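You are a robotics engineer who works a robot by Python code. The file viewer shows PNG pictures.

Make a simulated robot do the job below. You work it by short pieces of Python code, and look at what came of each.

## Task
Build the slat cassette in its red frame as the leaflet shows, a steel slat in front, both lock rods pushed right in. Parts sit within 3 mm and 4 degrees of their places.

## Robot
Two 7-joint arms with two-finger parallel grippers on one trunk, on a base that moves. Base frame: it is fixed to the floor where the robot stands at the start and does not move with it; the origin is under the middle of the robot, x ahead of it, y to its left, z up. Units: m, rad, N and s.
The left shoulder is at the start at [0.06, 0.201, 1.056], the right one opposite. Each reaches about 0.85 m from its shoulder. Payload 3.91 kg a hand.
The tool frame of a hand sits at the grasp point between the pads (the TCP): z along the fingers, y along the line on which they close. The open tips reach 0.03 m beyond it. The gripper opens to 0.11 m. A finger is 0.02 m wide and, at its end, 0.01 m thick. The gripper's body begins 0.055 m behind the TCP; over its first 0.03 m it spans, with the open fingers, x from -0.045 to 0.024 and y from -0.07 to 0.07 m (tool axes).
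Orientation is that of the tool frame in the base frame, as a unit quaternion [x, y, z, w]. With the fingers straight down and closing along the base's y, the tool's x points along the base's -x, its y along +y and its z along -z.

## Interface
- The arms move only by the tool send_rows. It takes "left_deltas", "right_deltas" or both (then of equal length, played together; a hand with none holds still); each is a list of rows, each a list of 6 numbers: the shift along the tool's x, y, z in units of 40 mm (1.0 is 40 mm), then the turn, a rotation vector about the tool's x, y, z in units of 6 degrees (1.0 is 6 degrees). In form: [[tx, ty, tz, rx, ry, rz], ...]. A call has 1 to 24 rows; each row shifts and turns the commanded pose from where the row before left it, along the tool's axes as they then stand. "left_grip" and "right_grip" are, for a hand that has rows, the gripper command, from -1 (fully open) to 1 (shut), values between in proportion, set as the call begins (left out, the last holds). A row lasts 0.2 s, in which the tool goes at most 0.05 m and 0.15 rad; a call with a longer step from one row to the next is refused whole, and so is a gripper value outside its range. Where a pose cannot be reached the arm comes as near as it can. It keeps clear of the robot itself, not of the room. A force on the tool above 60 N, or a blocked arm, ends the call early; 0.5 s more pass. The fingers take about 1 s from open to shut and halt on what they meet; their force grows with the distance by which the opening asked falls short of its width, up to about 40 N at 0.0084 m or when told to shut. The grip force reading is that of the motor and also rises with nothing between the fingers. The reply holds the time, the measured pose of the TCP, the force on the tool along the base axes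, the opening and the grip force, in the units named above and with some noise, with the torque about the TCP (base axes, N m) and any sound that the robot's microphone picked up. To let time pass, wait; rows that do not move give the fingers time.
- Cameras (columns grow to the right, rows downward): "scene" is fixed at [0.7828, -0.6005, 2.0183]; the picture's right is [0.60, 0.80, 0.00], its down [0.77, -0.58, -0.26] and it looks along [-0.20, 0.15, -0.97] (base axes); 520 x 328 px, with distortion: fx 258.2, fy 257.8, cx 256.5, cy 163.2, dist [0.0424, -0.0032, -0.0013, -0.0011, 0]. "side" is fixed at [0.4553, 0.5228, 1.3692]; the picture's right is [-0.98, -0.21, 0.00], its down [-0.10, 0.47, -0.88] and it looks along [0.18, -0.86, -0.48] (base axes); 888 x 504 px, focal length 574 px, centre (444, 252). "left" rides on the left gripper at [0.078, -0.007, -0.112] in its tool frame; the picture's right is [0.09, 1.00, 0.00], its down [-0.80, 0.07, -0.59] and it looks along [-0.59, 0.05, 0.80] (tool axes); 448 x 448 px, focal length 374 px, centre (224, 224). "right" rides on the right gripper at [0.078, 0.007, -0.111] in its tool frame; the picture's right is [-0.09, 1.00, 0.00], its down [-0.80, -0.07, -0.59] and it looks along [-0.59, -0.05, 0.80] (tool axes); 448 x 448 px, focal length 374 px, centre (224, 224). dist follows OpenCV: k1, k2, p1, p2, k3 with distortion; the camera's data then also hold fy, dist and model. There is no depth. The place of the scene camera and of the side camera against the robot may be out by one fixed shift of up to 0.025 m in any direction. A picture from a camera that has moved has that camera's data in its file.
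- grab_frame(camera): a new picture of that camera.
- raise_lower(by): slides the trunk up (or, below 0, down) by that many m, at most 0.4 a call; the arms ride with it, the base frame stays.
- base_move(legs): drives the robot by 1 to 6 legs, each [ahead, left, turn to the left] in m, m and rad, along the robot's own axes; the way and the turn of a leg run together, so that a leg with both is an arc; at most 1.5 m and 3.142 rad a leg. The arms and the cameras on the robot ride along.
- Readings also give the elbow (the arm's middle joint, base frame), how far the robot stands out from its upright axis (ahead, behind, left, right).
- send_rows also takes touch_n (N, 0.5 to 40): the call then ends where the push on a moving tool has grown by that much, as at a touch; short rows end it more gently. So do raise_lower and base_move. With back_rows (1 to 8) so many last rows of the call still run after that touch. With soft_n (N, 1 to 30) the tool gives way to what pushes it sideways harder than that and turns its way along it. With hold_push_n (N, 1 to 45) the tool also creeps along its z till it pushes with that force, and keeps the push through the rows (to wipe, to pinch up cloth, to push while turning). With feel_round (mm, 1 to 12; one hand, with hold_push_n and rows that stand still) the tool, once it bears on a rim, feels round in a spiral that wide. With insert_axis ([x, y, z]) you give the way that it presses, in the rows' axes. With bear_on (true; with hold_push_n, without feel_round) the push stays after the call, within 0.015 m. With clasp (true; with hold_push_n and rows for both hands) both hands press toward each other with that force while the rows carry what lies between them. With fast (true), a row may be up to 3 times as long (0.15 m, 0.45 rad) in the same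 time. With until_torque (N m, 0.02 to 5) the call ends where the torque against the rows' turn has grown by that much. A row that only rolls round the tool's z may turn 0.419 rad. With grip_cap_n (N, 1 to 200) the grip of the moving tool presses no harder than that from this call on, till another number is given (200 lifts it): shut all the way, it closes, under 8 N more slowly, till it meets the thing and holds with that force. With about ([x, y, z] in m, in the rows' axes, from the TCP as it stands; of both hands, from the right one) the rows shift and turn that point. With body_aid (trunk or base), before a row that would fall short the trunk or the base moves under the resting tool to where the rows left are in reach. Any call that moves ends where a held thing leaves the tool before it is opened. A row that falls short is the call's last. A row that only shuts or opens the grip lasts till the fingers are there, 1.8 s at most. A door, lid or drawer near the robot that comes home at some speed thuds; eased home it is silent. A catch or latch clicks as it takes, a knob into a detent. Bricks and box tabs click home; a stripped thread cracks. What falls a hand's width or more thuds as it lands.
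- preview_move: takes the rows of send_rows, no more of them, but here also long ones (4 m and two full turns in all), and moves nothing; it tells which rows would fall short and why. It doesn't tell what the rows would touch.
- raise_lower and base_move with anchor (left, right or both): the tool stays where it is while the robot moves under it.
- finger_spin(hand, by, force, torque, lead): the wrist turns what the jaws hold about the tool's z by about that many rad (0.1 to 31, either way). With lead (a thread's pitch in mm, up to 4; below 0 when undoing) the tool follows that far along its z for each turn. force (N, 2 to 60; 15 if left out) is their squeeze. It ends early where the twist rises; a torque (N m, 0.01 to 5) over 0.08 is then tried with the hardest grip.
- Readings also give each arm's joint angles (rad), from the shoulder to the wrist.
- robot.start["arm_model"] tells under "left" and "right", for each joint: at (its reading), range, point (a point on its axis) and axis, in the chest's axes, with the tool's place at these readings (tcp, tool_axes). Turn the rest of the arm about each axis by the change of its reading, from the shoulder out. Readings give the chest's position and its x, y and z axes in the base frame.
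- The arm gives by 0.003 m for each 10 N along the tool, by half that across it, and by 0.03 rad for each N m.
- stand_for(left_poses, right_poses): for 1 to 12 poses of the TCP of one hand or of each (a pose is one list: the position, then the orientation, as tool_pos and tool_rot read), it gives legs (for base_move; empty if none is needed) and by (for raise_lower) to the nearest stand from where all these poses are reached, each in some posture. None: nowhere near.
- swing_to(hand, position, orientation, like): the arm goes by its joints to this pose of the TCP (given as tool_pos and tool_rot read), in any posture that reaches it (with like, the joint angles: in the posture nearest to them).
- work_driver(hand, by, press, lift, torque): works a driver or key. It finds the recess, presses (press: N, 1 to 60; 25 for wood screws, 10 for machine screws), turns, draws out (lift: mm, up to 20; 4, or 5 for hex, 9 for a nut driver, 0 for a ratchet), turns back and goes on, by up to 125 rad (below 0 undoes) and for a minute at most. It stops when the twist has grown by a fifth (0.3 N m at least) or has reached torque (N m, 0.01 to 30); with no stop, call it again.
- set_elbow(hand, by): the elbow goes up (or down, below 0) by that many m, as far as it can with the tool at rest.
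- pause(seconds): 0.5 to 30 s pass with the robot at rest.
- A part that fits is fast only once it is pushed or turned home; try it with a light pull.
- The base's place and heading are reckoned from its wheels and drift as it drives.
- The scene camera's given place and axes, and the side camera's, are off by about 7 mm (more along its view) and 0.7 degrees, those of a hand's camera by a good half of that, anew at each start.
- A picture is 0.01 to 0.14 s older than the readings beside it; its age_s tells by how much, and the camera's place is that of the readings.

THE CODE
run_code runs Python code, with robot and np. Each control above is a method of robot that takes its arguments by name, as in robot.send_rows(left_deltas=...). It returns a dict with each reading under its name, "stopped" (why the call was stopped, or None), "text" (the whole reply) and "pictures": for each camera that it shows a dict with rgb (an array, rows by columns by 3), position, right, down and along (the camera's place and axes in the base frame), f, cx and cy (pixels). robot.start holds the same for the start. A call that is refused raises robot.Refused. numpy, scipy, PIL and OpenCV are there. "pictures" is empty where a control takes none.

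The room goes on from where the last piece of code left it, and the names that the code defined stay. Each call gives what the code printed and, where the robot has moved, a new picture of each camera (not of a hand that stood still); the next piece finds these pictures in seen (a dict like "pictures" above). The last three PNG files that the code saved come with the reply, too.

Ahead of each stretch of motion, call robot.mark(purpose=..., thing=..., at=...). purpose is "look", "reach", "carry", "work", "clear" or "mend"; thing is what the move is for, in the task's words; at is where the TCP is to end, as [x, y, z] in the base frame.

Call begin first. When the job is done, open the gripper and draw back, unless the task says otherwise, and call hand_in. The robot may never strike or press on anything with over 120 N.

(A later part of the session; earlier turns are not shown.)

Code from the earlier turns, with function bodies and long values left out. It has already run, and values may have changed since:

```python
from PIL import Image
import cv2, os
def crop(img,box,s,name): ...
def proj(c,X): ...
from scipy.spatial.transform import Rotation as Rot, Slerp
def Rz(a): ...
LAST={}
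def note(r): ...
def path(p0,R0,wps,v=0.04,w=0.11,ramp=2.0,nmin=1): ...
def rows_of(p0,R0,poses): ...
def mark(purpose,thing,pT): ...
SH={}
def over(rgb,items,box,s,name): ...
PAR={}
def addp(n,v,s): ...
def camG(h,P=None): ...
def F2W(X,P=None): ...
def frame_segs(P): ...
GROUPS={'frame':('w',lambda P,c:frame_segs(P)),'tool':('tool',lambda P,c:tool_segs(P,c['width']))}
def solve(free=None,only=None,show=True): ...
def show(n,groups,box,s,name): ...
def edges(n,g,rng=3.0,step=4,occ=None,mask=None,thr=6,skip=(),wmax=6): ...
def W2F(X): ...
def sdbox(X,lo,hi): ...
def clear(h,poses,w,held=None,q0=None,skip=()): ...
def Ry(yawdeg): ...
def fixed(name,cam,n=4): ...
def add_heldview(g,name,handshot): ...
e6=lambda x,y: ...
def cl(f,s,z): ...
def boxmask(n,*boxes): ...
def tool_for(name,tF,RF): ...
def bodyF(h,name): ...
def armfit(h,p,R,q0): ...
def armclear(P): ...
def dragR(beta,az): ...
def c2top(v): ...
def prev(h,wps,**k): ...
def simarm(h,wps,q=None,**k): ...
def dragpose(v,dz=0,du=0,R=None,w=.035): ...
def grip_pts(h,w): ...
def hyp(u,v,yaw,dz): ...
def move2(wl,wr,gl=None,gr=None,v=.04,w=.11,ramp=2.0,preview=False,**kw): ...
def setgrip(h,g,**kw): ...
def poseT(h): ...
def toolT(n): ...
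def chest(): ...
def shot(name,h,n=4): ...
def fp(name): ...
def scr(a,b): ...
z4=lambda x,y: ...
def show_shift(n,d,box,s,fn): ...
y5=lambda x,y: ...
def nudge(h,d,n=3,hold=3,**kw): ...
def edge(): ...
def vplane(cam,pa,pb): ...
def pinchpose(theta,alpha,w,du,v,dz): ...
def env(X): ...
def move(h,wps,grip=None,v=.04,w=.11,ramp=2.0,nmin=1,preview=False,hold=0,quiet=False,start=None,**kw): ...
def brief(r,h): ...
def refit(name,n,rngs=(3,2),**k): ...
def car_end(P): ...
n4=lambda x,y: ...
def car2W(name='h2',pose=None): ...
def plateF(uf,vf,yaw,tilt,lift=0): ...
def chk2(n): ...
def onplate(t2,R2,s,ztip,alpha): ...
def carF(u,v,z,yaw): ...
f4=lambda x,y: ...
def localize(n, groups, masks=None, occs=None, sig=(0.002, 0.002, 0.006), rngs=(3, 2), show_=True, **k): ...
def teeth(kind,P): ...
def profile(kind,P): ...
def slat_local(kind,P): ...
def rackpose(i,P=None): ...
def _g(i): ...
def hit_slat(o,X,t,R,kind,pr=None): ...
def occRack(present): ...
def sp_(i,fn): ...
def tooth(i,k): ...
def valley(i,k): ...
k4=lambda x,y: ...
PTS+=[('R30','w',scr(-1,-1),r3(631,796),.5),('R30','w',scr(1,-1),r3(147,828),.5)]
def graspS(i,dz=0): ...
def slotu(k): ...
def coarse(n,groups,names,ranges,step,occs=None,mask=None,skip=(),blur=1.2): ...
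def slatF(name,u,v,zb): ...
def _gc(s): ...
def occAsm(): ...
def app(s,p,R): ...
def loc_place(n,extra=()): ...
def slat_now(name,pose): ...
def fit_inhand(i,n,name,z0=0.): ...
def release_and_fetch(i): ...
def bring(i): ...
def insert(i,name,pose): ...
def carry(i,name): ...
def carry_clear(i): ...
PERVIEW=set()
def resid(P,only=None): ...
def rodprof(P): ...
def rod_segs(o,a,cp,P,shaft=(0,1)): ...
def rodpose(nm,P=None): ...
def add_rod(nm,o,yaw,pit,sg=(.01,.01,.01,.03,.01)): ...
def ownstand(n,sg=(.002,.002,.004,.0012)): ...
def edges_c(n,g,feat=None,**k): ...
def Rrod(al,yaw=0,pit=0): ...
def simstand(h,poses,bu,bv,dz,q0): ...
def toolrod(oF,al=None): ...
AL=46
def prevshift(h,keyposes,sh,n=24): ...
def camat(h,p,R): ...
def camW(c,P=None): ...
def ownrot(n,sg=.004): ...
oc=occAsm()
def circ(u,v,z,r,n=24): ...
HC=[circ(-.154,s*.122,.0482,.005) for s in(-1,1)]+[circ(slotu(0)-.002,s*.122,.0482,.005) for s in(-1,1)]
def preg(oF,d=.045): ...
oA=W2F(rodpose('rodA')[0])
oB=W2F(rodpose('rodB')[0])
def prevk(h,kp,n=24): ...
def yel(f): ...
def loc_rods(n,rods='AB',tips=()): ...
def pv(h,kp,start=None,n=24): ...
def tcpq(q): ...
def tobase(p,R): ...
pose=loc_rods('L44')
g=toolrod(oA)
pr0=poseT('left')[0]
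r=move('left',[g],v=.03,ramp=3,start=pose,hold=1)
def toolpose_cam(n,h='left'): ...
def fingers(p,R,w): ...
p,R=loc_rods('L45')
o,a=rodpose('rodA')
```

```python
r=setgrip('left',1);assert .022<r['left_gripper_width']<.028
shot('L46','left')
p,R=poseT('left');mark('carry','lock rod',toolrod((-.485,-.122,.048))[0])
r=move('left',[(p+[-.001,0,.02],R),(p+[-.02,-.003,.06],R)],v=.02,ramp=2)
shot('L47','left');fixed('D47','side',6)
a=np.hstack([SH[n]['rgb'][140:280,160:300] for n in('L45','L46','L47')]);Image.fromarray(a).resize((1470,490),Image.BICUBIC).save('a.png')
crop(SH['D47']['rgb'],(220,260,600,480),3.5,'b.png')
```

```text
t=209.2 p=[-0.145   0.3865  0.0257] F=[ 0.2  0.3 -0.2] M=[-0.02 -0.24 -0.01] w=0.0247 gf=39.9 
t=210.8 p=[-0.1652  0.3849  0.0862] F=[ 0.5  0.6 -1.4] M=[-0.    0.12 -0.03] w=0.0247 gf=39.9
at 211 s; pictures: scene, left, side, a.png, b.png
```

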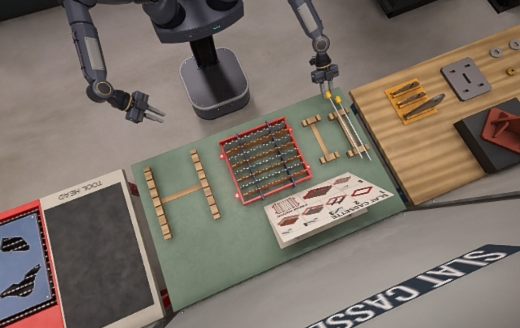

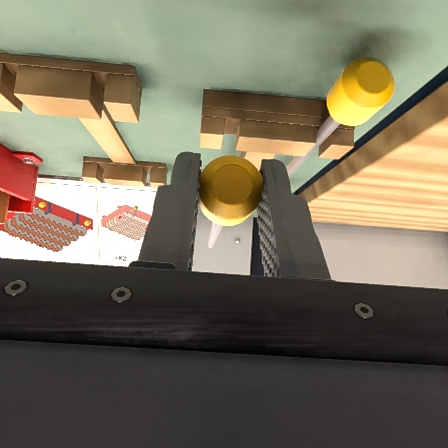

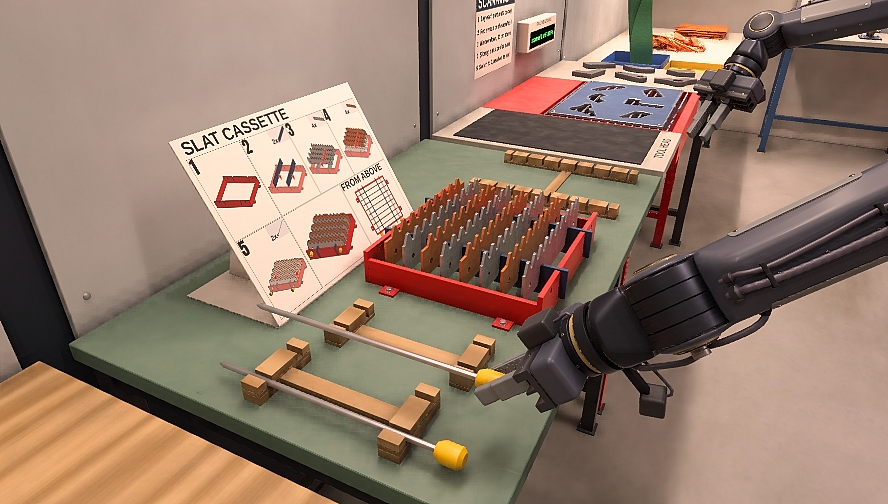

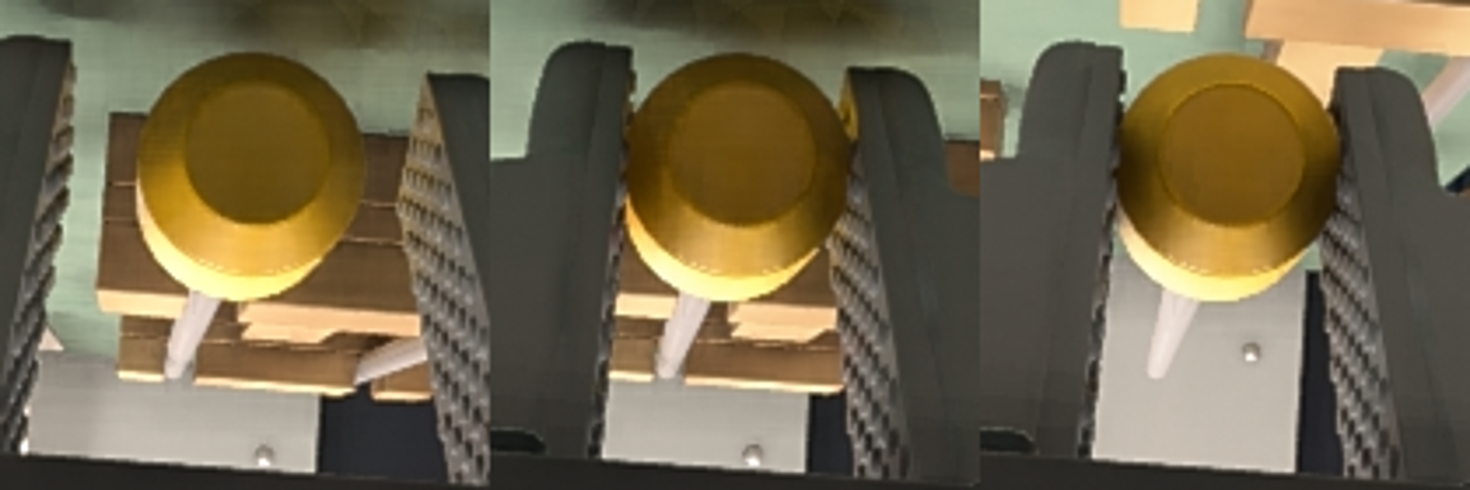

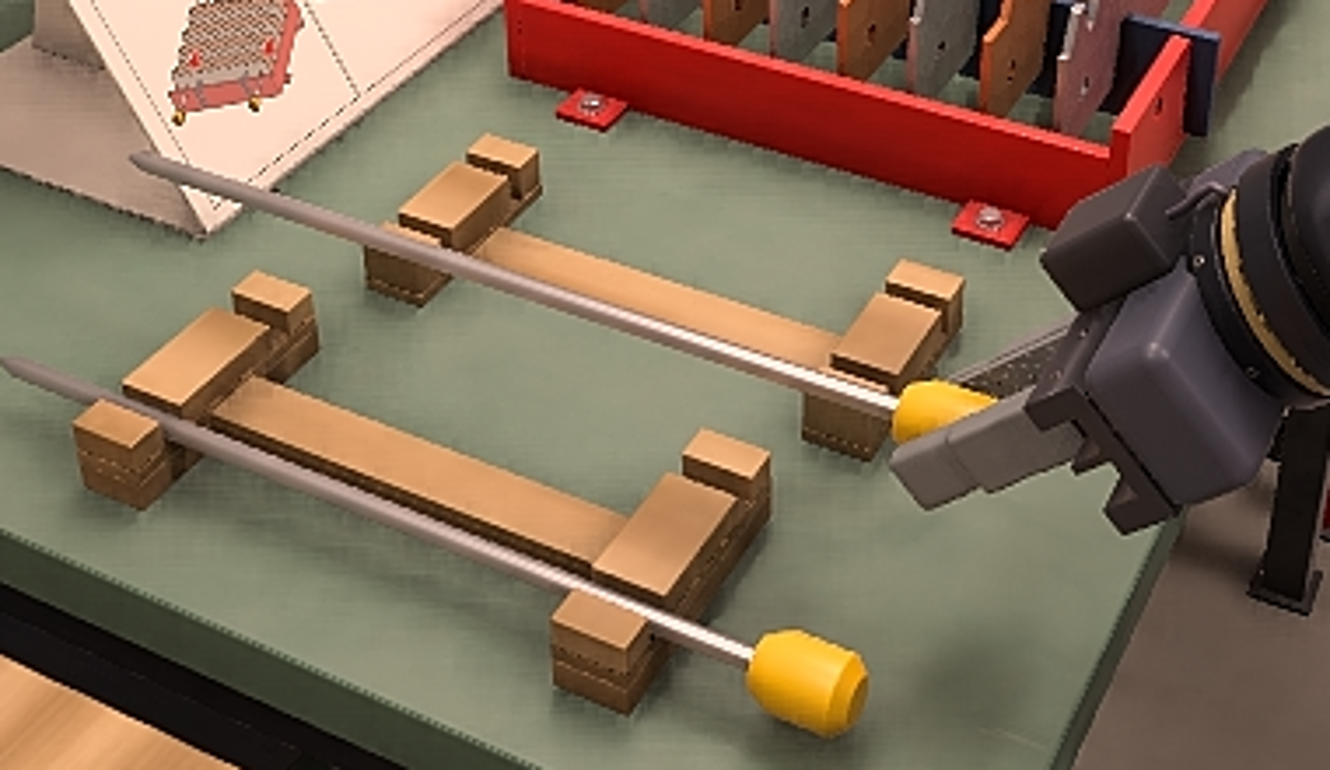

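```python
HR=dict(a=np.array([-0.6921,0.0036,0.7218]));HR['a']/=np.linalg.norm(HR['a']);HR['o']=np.array([-.0015,0.0003,.0174])+HR['a']*.018
print('tip px model',proj(camG('left'),HR['o']+HR['a']*.32))
def toolheld(oF,aF=(1,0,0)):
    aW=Rz(PAR['fa'])@(np.array(aF,float)/np.linalg.norm(aF));R=Rrod(AL);b=R@HR['a'];k=np.cross(b,aW)
    R=Rot.from_rotvec(k/max(np.linalg.norm(k),1e-12)*np.arcsin(np.linalg.norm(k))).as_matrix()@R
    return F2W(oF)-R@HR['o'],R
def rod_clear(ps,extra=()):
    X0=HR['o']+np.linspace(-.034,.32,60)[:,None]*HR['a'];best={}
    for i,(p,R) in enumerate(ps):
        Y=W2F(X0@R.T+p);D={'slats':sdbox(Y,(-.121,-.15,0),(.121,.15,.095)),'frame':sdbox(Y,(-.154,-.165,0),(.154,.165,.06)),'cL':sdbox(Y,(-.166,.072,0),(.166,.078,.061)),'cR':sdbox(Y,(-.166,-.078,0),(.166,-.072,.061)),'board':env(X0@R.T+p)['board'],'rack':sdbox(Y,(-.125,.235,0),(.125,.48,.035))}
        for k,b in extra: D[k]=sdbox(Y,*b)
        for k,d in D.items():
            if d.min()-.004<best.get(k,(9,))[0]: best[k]=(round(float(d.min())-.004,4),i)
    return best
wp=[toolheld(x) for x in[(-.23,.32,.125),(-.43,.01,.135),(-.495,-.11,.10),(-.492,-.122,.049)]]
corr0=np.array([-.003,.001,.002]);p,R=poseT('left');st=(p+corr0,R)
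ps=path(*st,wp,v=.036,ramp=3);cl=rod_clear(ps);print(len(ps),cl)
t=robot.preview_move(left_deltas=rows_of(*st,ps))['text'] if len(ps)<=24 else 'long';print(t)
assert t=='every row is in reach' and min(v[0] for v in cl.values())>.012
mark('carry','lock rod',wp[-1][0])
r=move('left',wp,v=.036,ramp=3,start=st,hold=1);assert not r['stopped'];print(LAST['left_joint angles'],chest()[0])
shot('L48','left',6);shot('R48','right',6);fixed('D48','side',8)
crop(SH['L48']['rgb'],(170,200,290,280),10,'a.png');crop(SH['R48']['rgb'],(180,20,448,200),5,'b.png');crop(SH['D48']['rgb'],(540,170,840,330),4.5,'c.png')
```

```text
tip px model [[209.7919 245.7047]]
22 {'slats': (0.0345, 15), 'frame': (0.014, 21), 'cL': (0.0697, 12), 'cR': (0.0396, 19), 'board': (0.0757, 0), 'rack': (0.0477, 0)}
every row is in reach
t=216.3 p=[-0.5134 -0.119   0.0499] F=[-0.3 -0.7 -2.3] M=[0.01 0.14 0.  ] w=0.0247 gf=39.8 
[-0.572, 1.196, 0.454, 1.977, 1.164, -1.236, -0.684] [-0.8995 -0.0104  0.2524]
at 216 s; pictures: scene, left, side, a.png, b.png, c.png
```

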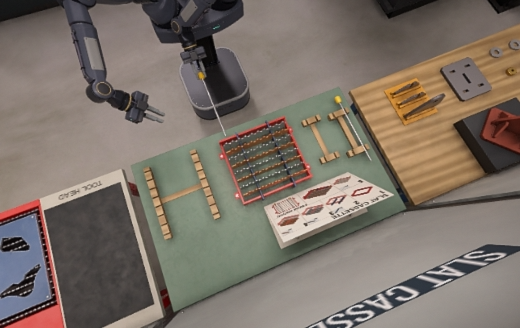

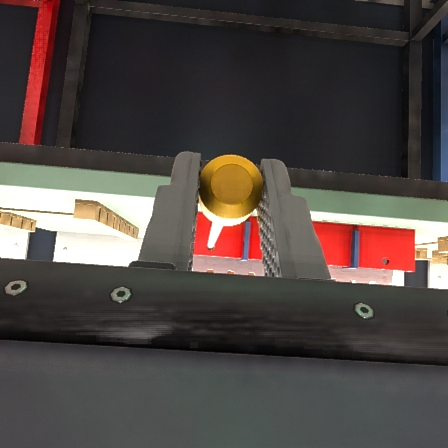

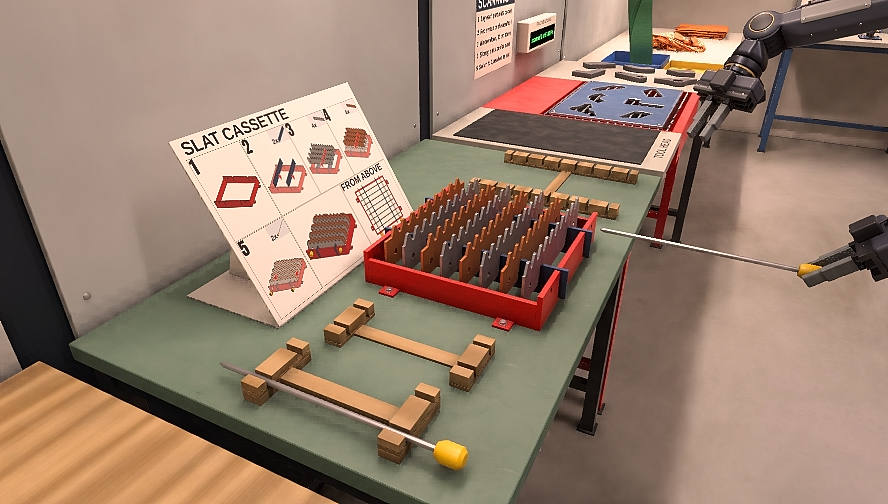

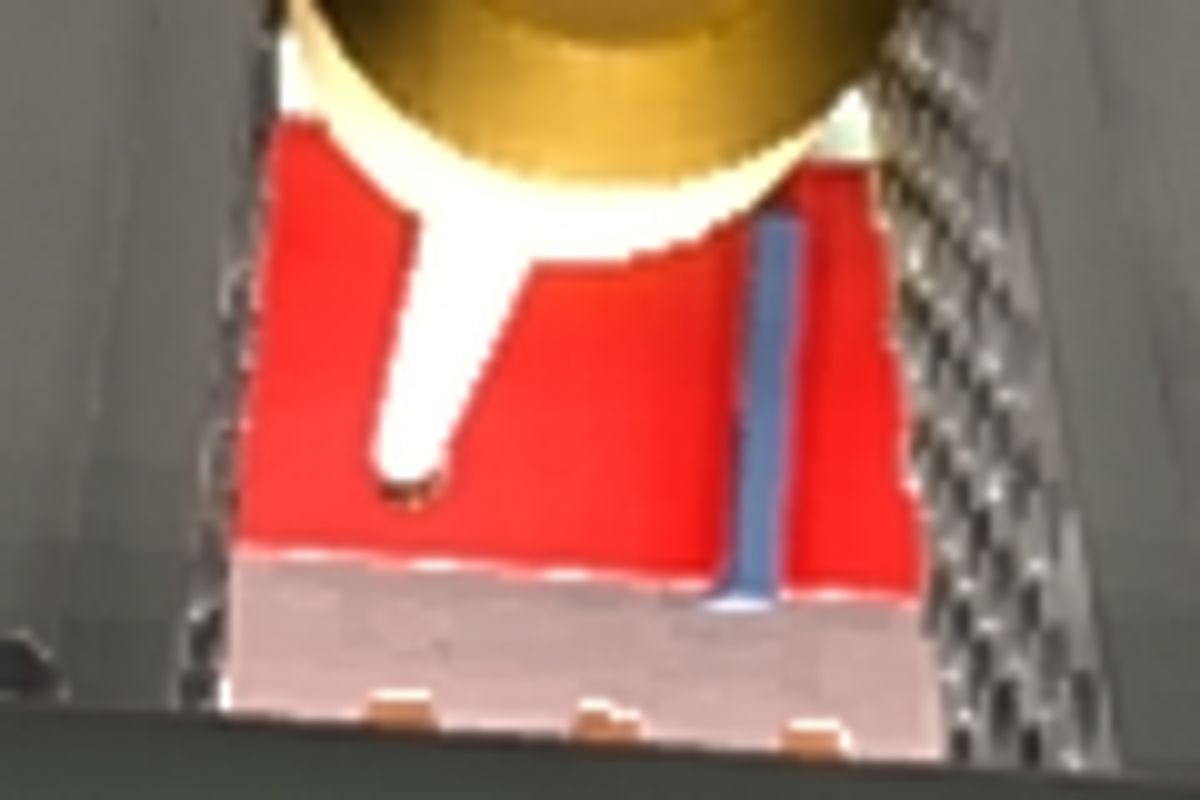

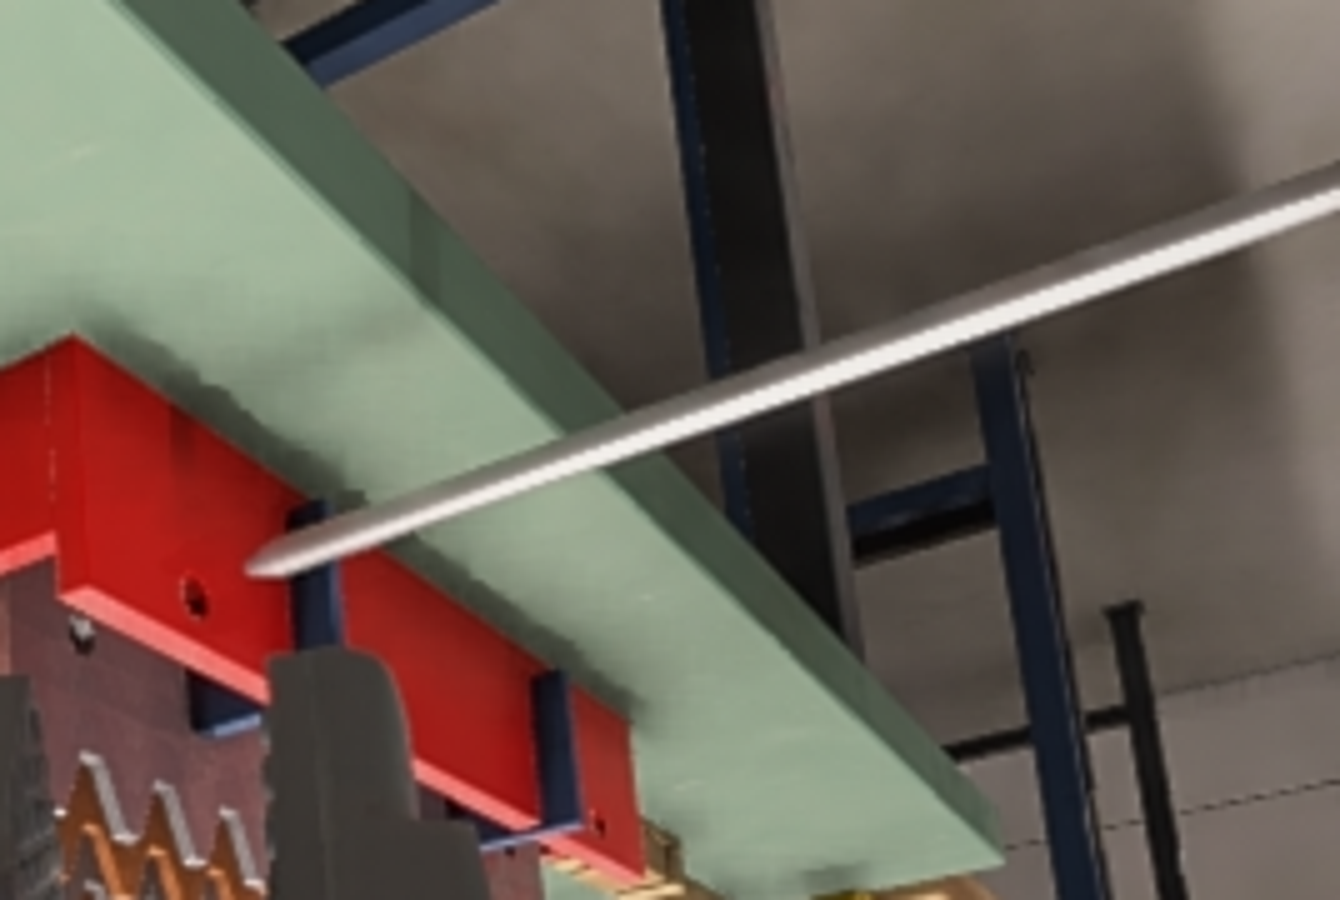

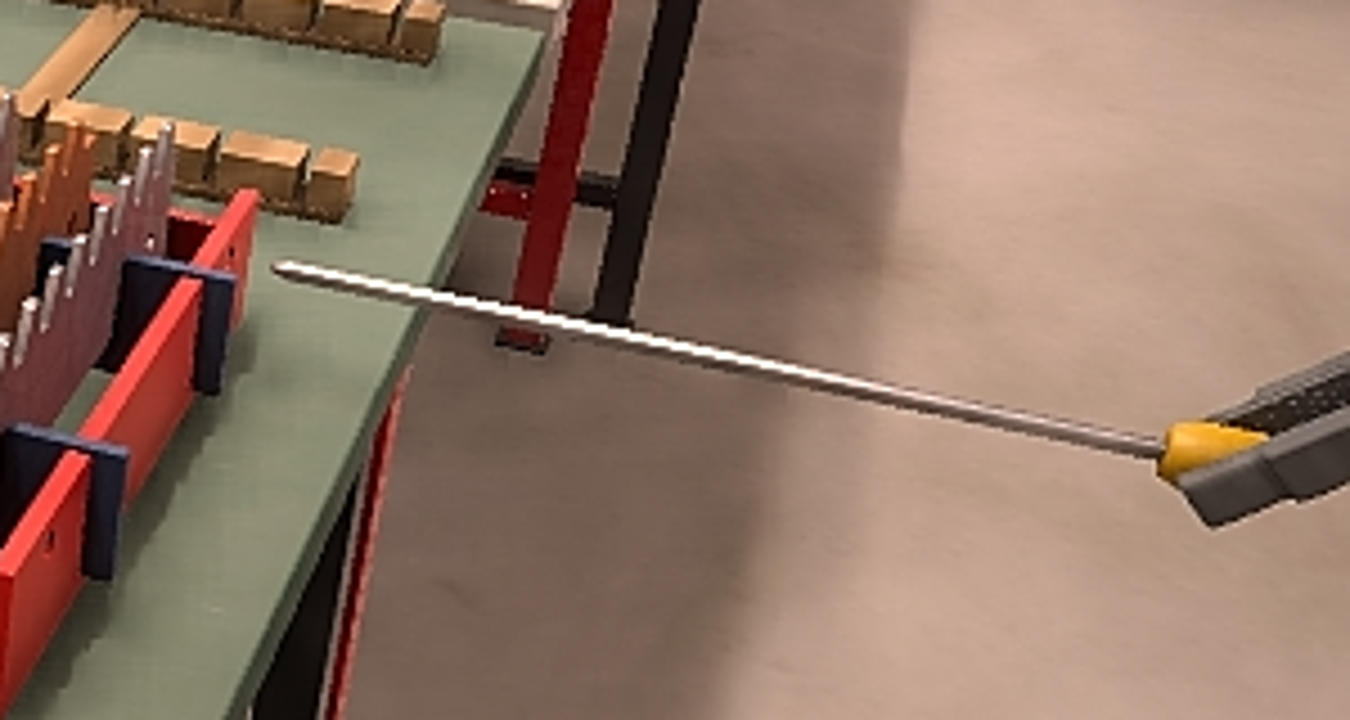

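```python
def loc_watch(n,like,mask=None,skip=('slot',)):
    fr=ownstand(n)+ownrot(n)
    for k,k0 in zip(fr,['q'+like+a for a in'uvaz']+['w'+like+a for a in'012']): addp(k,PAR[k0],.0015 if SH[n]['hand']!='side' else .0003)
    for rg in(2,1.5): edges(n,'frame',rng=rg,occ=oc,thr=5,skip=skip,mask=mask);solve(fr,[n],show=rg<2)
def fit_held(nm,L,Rn,D,tipR,tipD,corr=corr0,shaft=True):
    p,R=poseT('left');o=p+corr+R@HR['o'];a=R@HR['a']
    add_rod(nm,o,np.arctan2(a[1],a[0]),np.arcsin(a[2]),(.003,.003,.002,.008,.008));GROUPS[nm+'s']=GROUPS[nm];PERVIEW.add(nm+'s')
    print('by readings: knob',W2F(o),'tip',W2F(o+a*.32))
    for n,t in((Rn,tipR),(D,tipD)):
        if t is not None: PTS.append((n,'w',(lambda P:rodpose(nm,P)[0]+rodpose(nm,P)[1]*P['rL']),np.array(t),.4))
    fr=[nm+k for k in'uvzyp'];solve(fr,[Rn,D],show=False)
    for rg in(2,1.5,1.2):
        edges_c(D,nm,feat=yel,rng=rg,step=3,thr=8,skip=('sh','tp','ka0','ka1','kb'),mask=(yel(cv2.dilate(SH[D]['rgb'],np.ones((1,1))).astype(float))<-999).astype(np.uint8))
        if shaft:
            for n in(Rn,D): edges(n,nm+'s',rng=min(rg,1.5) if n==Rn else 1.,step=6,thr=4,skip=('k','tp'),wmax=1)
        solve(fr,[Rn,D],show=rg<1.3)
    o,a=rodpose(nm);print('by pictures: knob',W2F(o),'tip',W2F(o+a*.32),'yaw',round(PAR[nm+'y']-PAR['fa'],4),'pitch',round(PAR[nm+'p'],4))
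    return o,a
loc_watch('R48','R42');loc_watch('D48','D42')
o,a=fit_held('hA','L48','R48','D48',(229,134.2),(600.4,229.3))
for n,box,s,f in(('R48',(180,20,448,200),5,'b.png'),('D48',(540,170,840,330),4.5,'c.png')):
    over(SH[n]['rgb'],[(camW(n),list(GROUPS['hA'][1](PAR,SH[n]).values()),'cyan'),(camW(n),HC,'yellow')],box,s,f)
# left camera against the frame
fr=ownstand('L48',(.003,.003,.004,.002))+ownrot('L48',.005)
mk=boxmask('L48',(198,150,266,230),(205,220,228,252))
coarse('L48',['frame'],[fr[1],fr[3]],[.006,.006],.0005,{'frame':oc},mk,skip=('slot',))
for rg in(2,1.5): edges('L48','frame',rng=rg,occ=oc,thr=5,skip=('slot',),mask=mk);solve(fr,['L48'],show=rg<2)
p,R=toolpose_cam('L48');print('left cam: knob',W2F(p+R@HR['o']),'tip',W2F(p+R@(HR['o']+HR['a']*.32)))
over(SH['L48']['rgb'],[(camW('L48'),list(GROUPS['hA'][1](PAR,SH['L48']).values()),'cyan'),(camW('L48'),HC[:2]+list(frame_segs(PAR).values()),'yellow')],(170,200,430,280),5.5,'a.png')
```

```text
rms 0.394 195 qR48u=6.0±0.6 qR48v=-5.3±0.6 qR48a=-6.0±1.1 qR48z=1.0±0.6 wR480=-0.8±1.0 wR481=1.1±1.1 wR482=-2.3±0.9
rms 0.265 227 qD48u=-0.5±0.2 qD48v=-0.5±0.3 qD48a=0.1±0.3 qD48z=-0.7±0.2 wD480=0.4±0.2 wD481=-0.7±0.2 wD482=0.8±0.3
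by readings: knob [-0.4912 -0.1215  0.0479] tip [-0.1712 -0.1227  0.0486]
rms 0.348 551 hAu=-484.6±0.5 hAv=-120.3±0.5 hAz=38.1±0.3 hAy=-14.9±2.6 hAp=1.3±1.4
by pictures: knob [-0.491  -0.1234  0.045 ] tip [-0.171  -0.1238  0.0454] yaw -0.0011 pitch 0.0013
rms 0.307 80 qL48u=4.9±2.2 qL48v=-2.6±2.2 qL48a=-6.5±4.0 qL48z=0.4±1.6 wL480=-0.9±3.1 wL481=1.0±3.5 wL482=-2.0±1.2
left cam: knob [-0.4914 -0.1233  0.0464] tip [-0.1714 -0.1238  0.0475]
at 216 s; pictures: b.png, c.png, a.png
```

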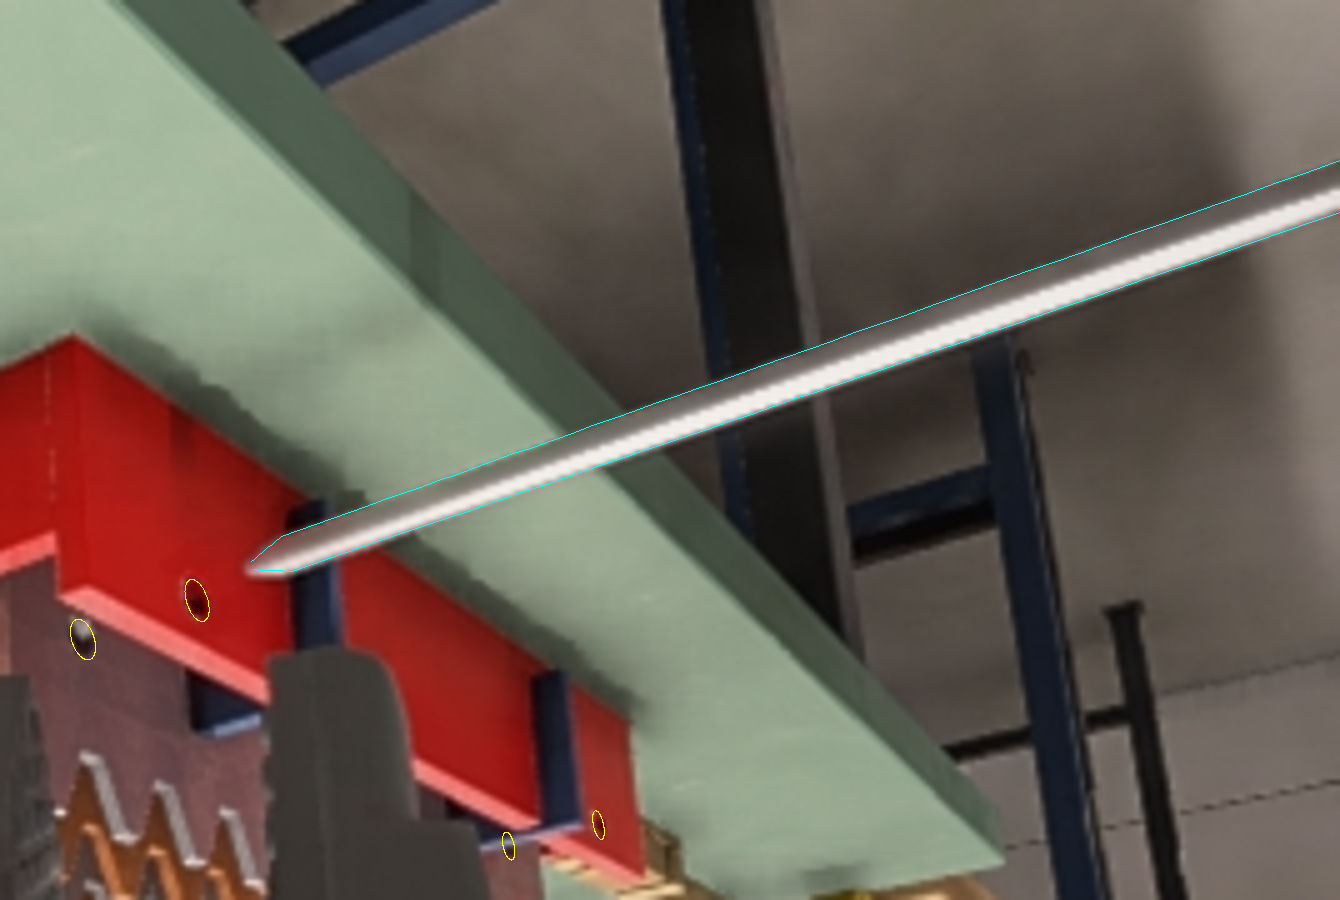

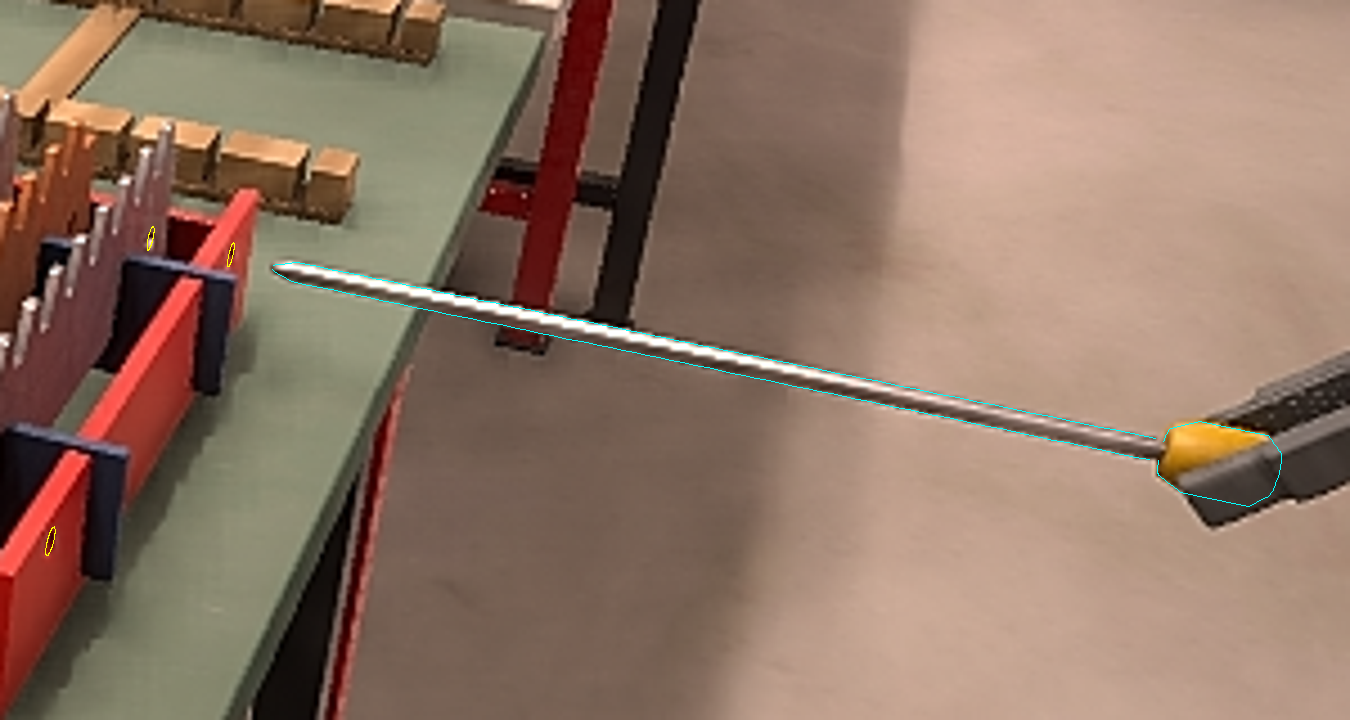

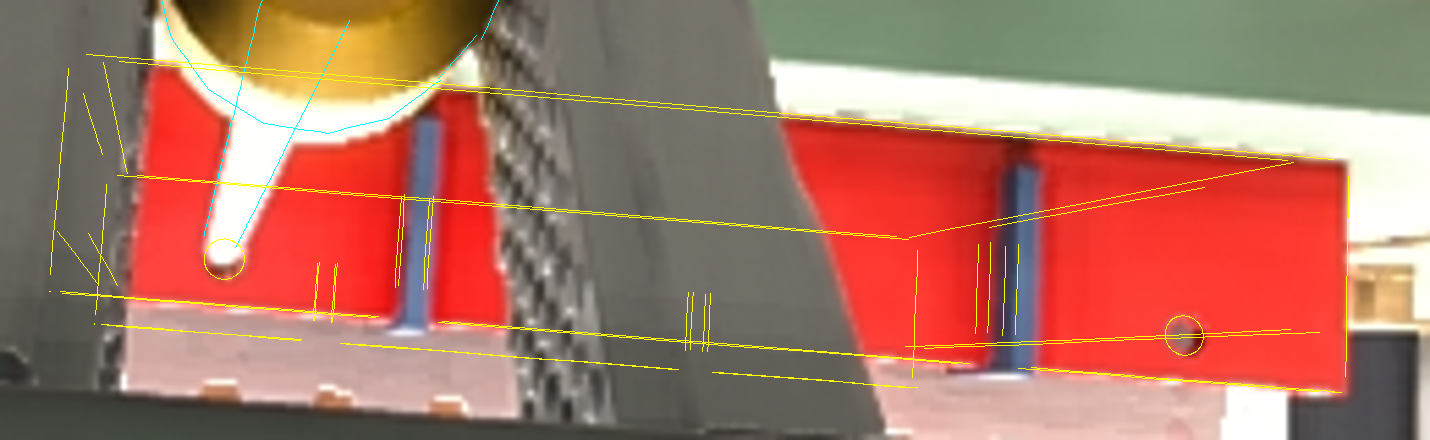

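```python
eF=Rz(PAR['fa'])
def push(dF,first=None,step=.015,**kw):
    p,R=poseT('left');rows=[]
    if first is not None: rows+=[[float(x) for x in np.r_[R.T@eF@np.array(first)/2/.04,0,0,0]]]*2
    n=int(np.ceil(np.linalg.norm(dF)/step));rows+=[[float(x) for x in np.r_[R.T@eF@np.array(dF)/n/.04,0,0,0]]]*n
    r=robot.send_rows(left_deltas=rows,**kw);note(r);brief(r,'left');return r
p0L,R0L=poseT('left');k0=np.array([-.491,-.1235,.0458])
def knob_now():
    p,R=poseT('left');return k0+eF.T@((p+R@HR['o'])-(p0L+R0L@HR['o'])),eF.T@(R@HR['a']-R0L@HR['a'])
mark('work','lock rod',toolheld((-.154,-.122,.048))[0])
r=push([.090,0,0],first=[.010,.0016,.0022],step=.01,touch_n=7)
print(knob_now())
shot('L49','left');shot('R49','right');fixed('D49','side')
crop(SH['R49']['rgb'],(100,60,330,220),5,'b.png');crop(SH['D49']['rgb'],(480,170,800,330),4,'c.png')
```

```text
t=220.7 p=[-0.4139 -0.1202  0.0525] F=[ 0.1  0.2 -1.2] M=[0.   0.15 0.  ] w=0.0247 gf=40.6 
(array([-0.3915, -0.1233,  0.0484]), array([ 0.    ,  0.0018, -0.0013]))
at 221 s; pictures: scene, left, side, b.png, c.png
```

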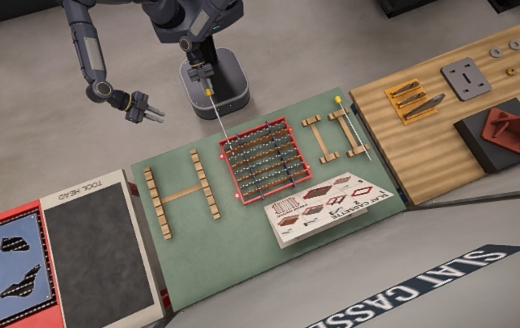

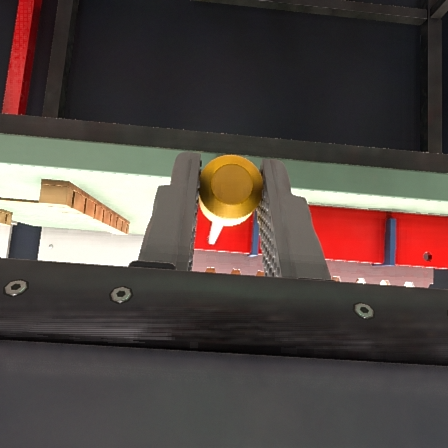

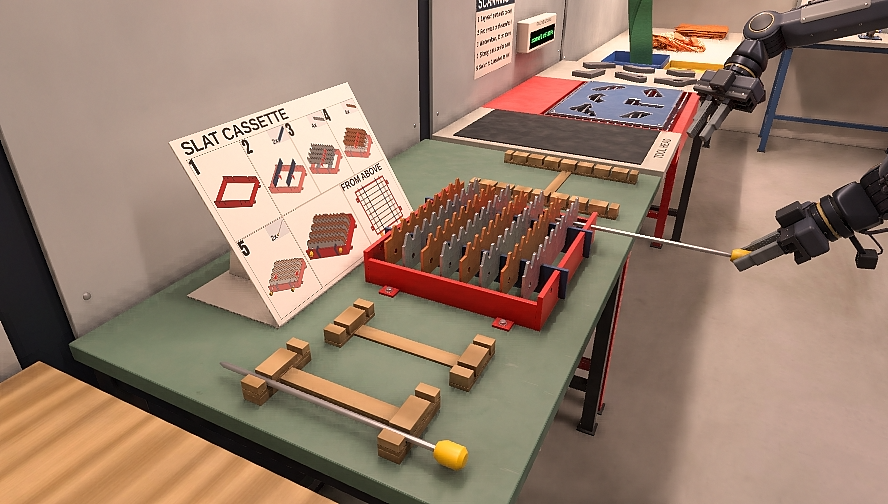

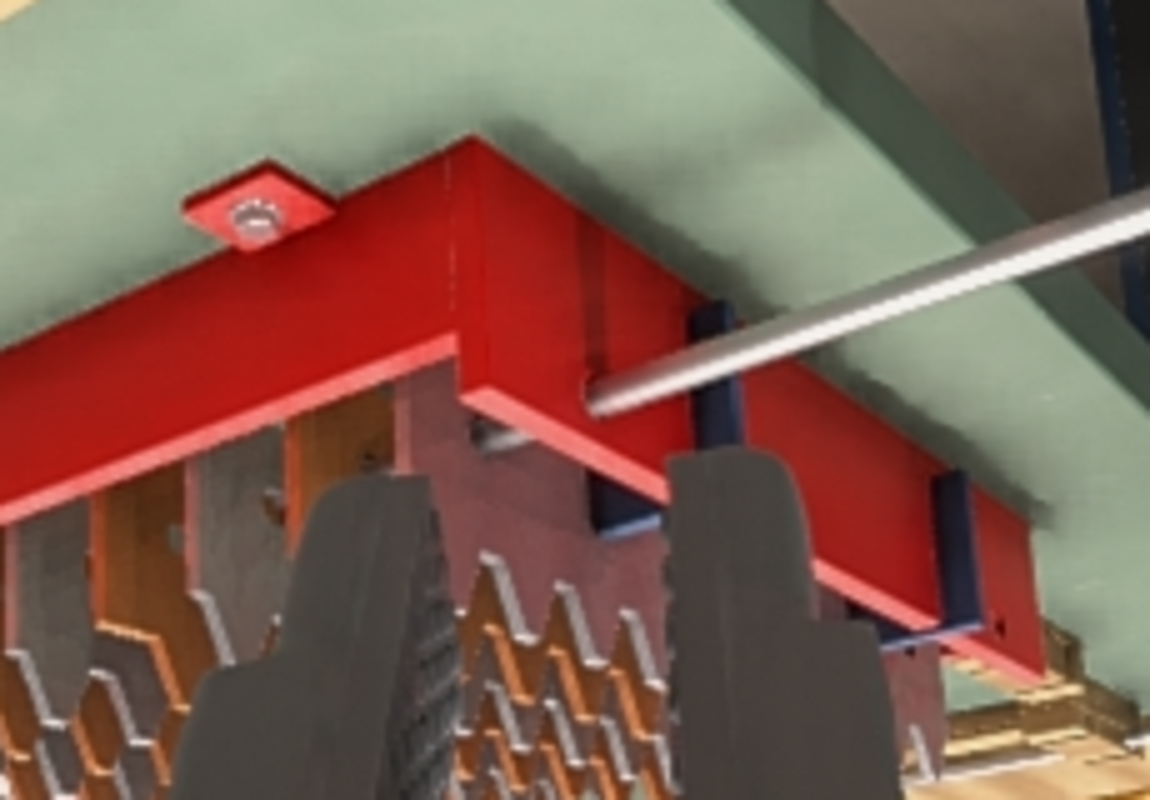

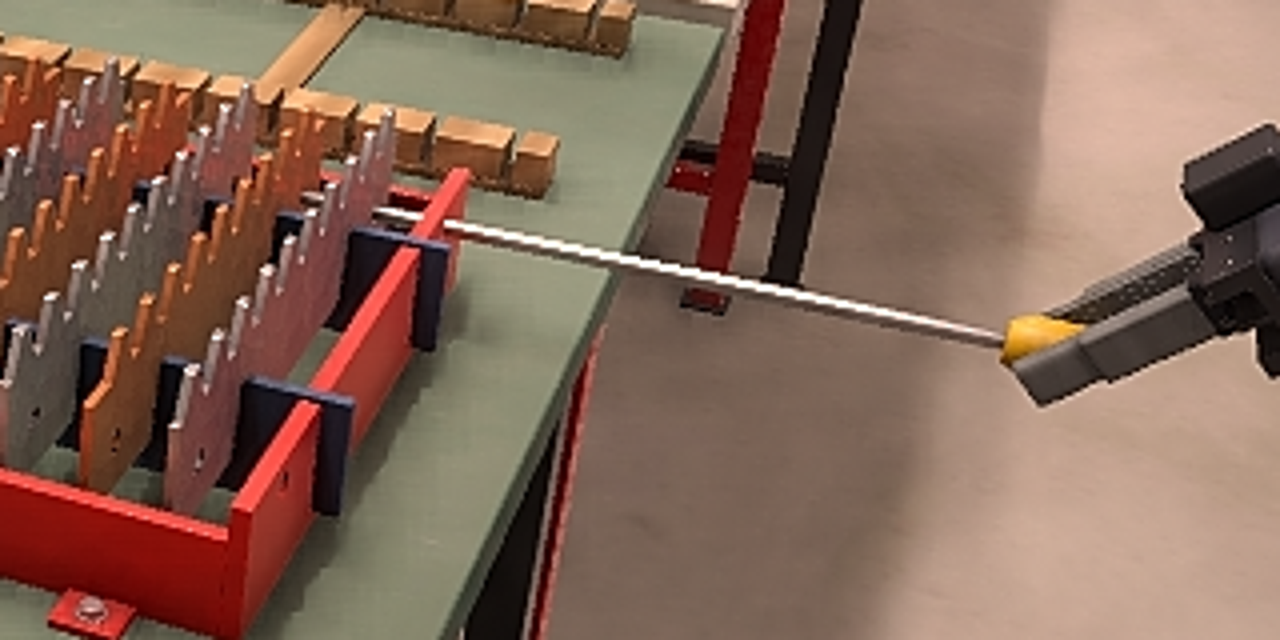

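```python
p,R=poseT('left');t=robot.preview_move(left_deltas=[[float(x) for x in np.r_[R.T@eF@np.array([.245,.001,-.001])/20/.04,0,0,0]]]*20)['text'];print(t);assert t=='every row is in reach'
r=push([.244,.0012,-.0008],step=.0125,touch_n=10)
print(knob_now(),LAST['left_joint angles'])
shot('L50','left');shot('R50','right');fixed('D50','side',6)
crop(SH['R50']['rgb'],(20,40,330,230),4,'b.png');crop(SH['D50']['rgb'],(400,150,700,330),4.5,'c.png')
```

```text
every row is in reach
t=231.2 p=[-0.1771 -0.1218  0.051 ] F=[-3.  -1.1 -0.8] M=[-0.02  0.17 -0.02] w=0.0247 gf=40.3 STOP: stopped in row 20 (left hand): the force on the tool changed by as much as was asked; the commanded pose now l
(array([-0.1547, -0.1214,  0.047 ]), array([-0.    ,  0.0066,  0.0021])) [-0.325, 1.496, 0.415, 0.785, 1.456, -0.771, -1.794]
at 231 s; pictures: scene, left, side, b.png, c.png
```

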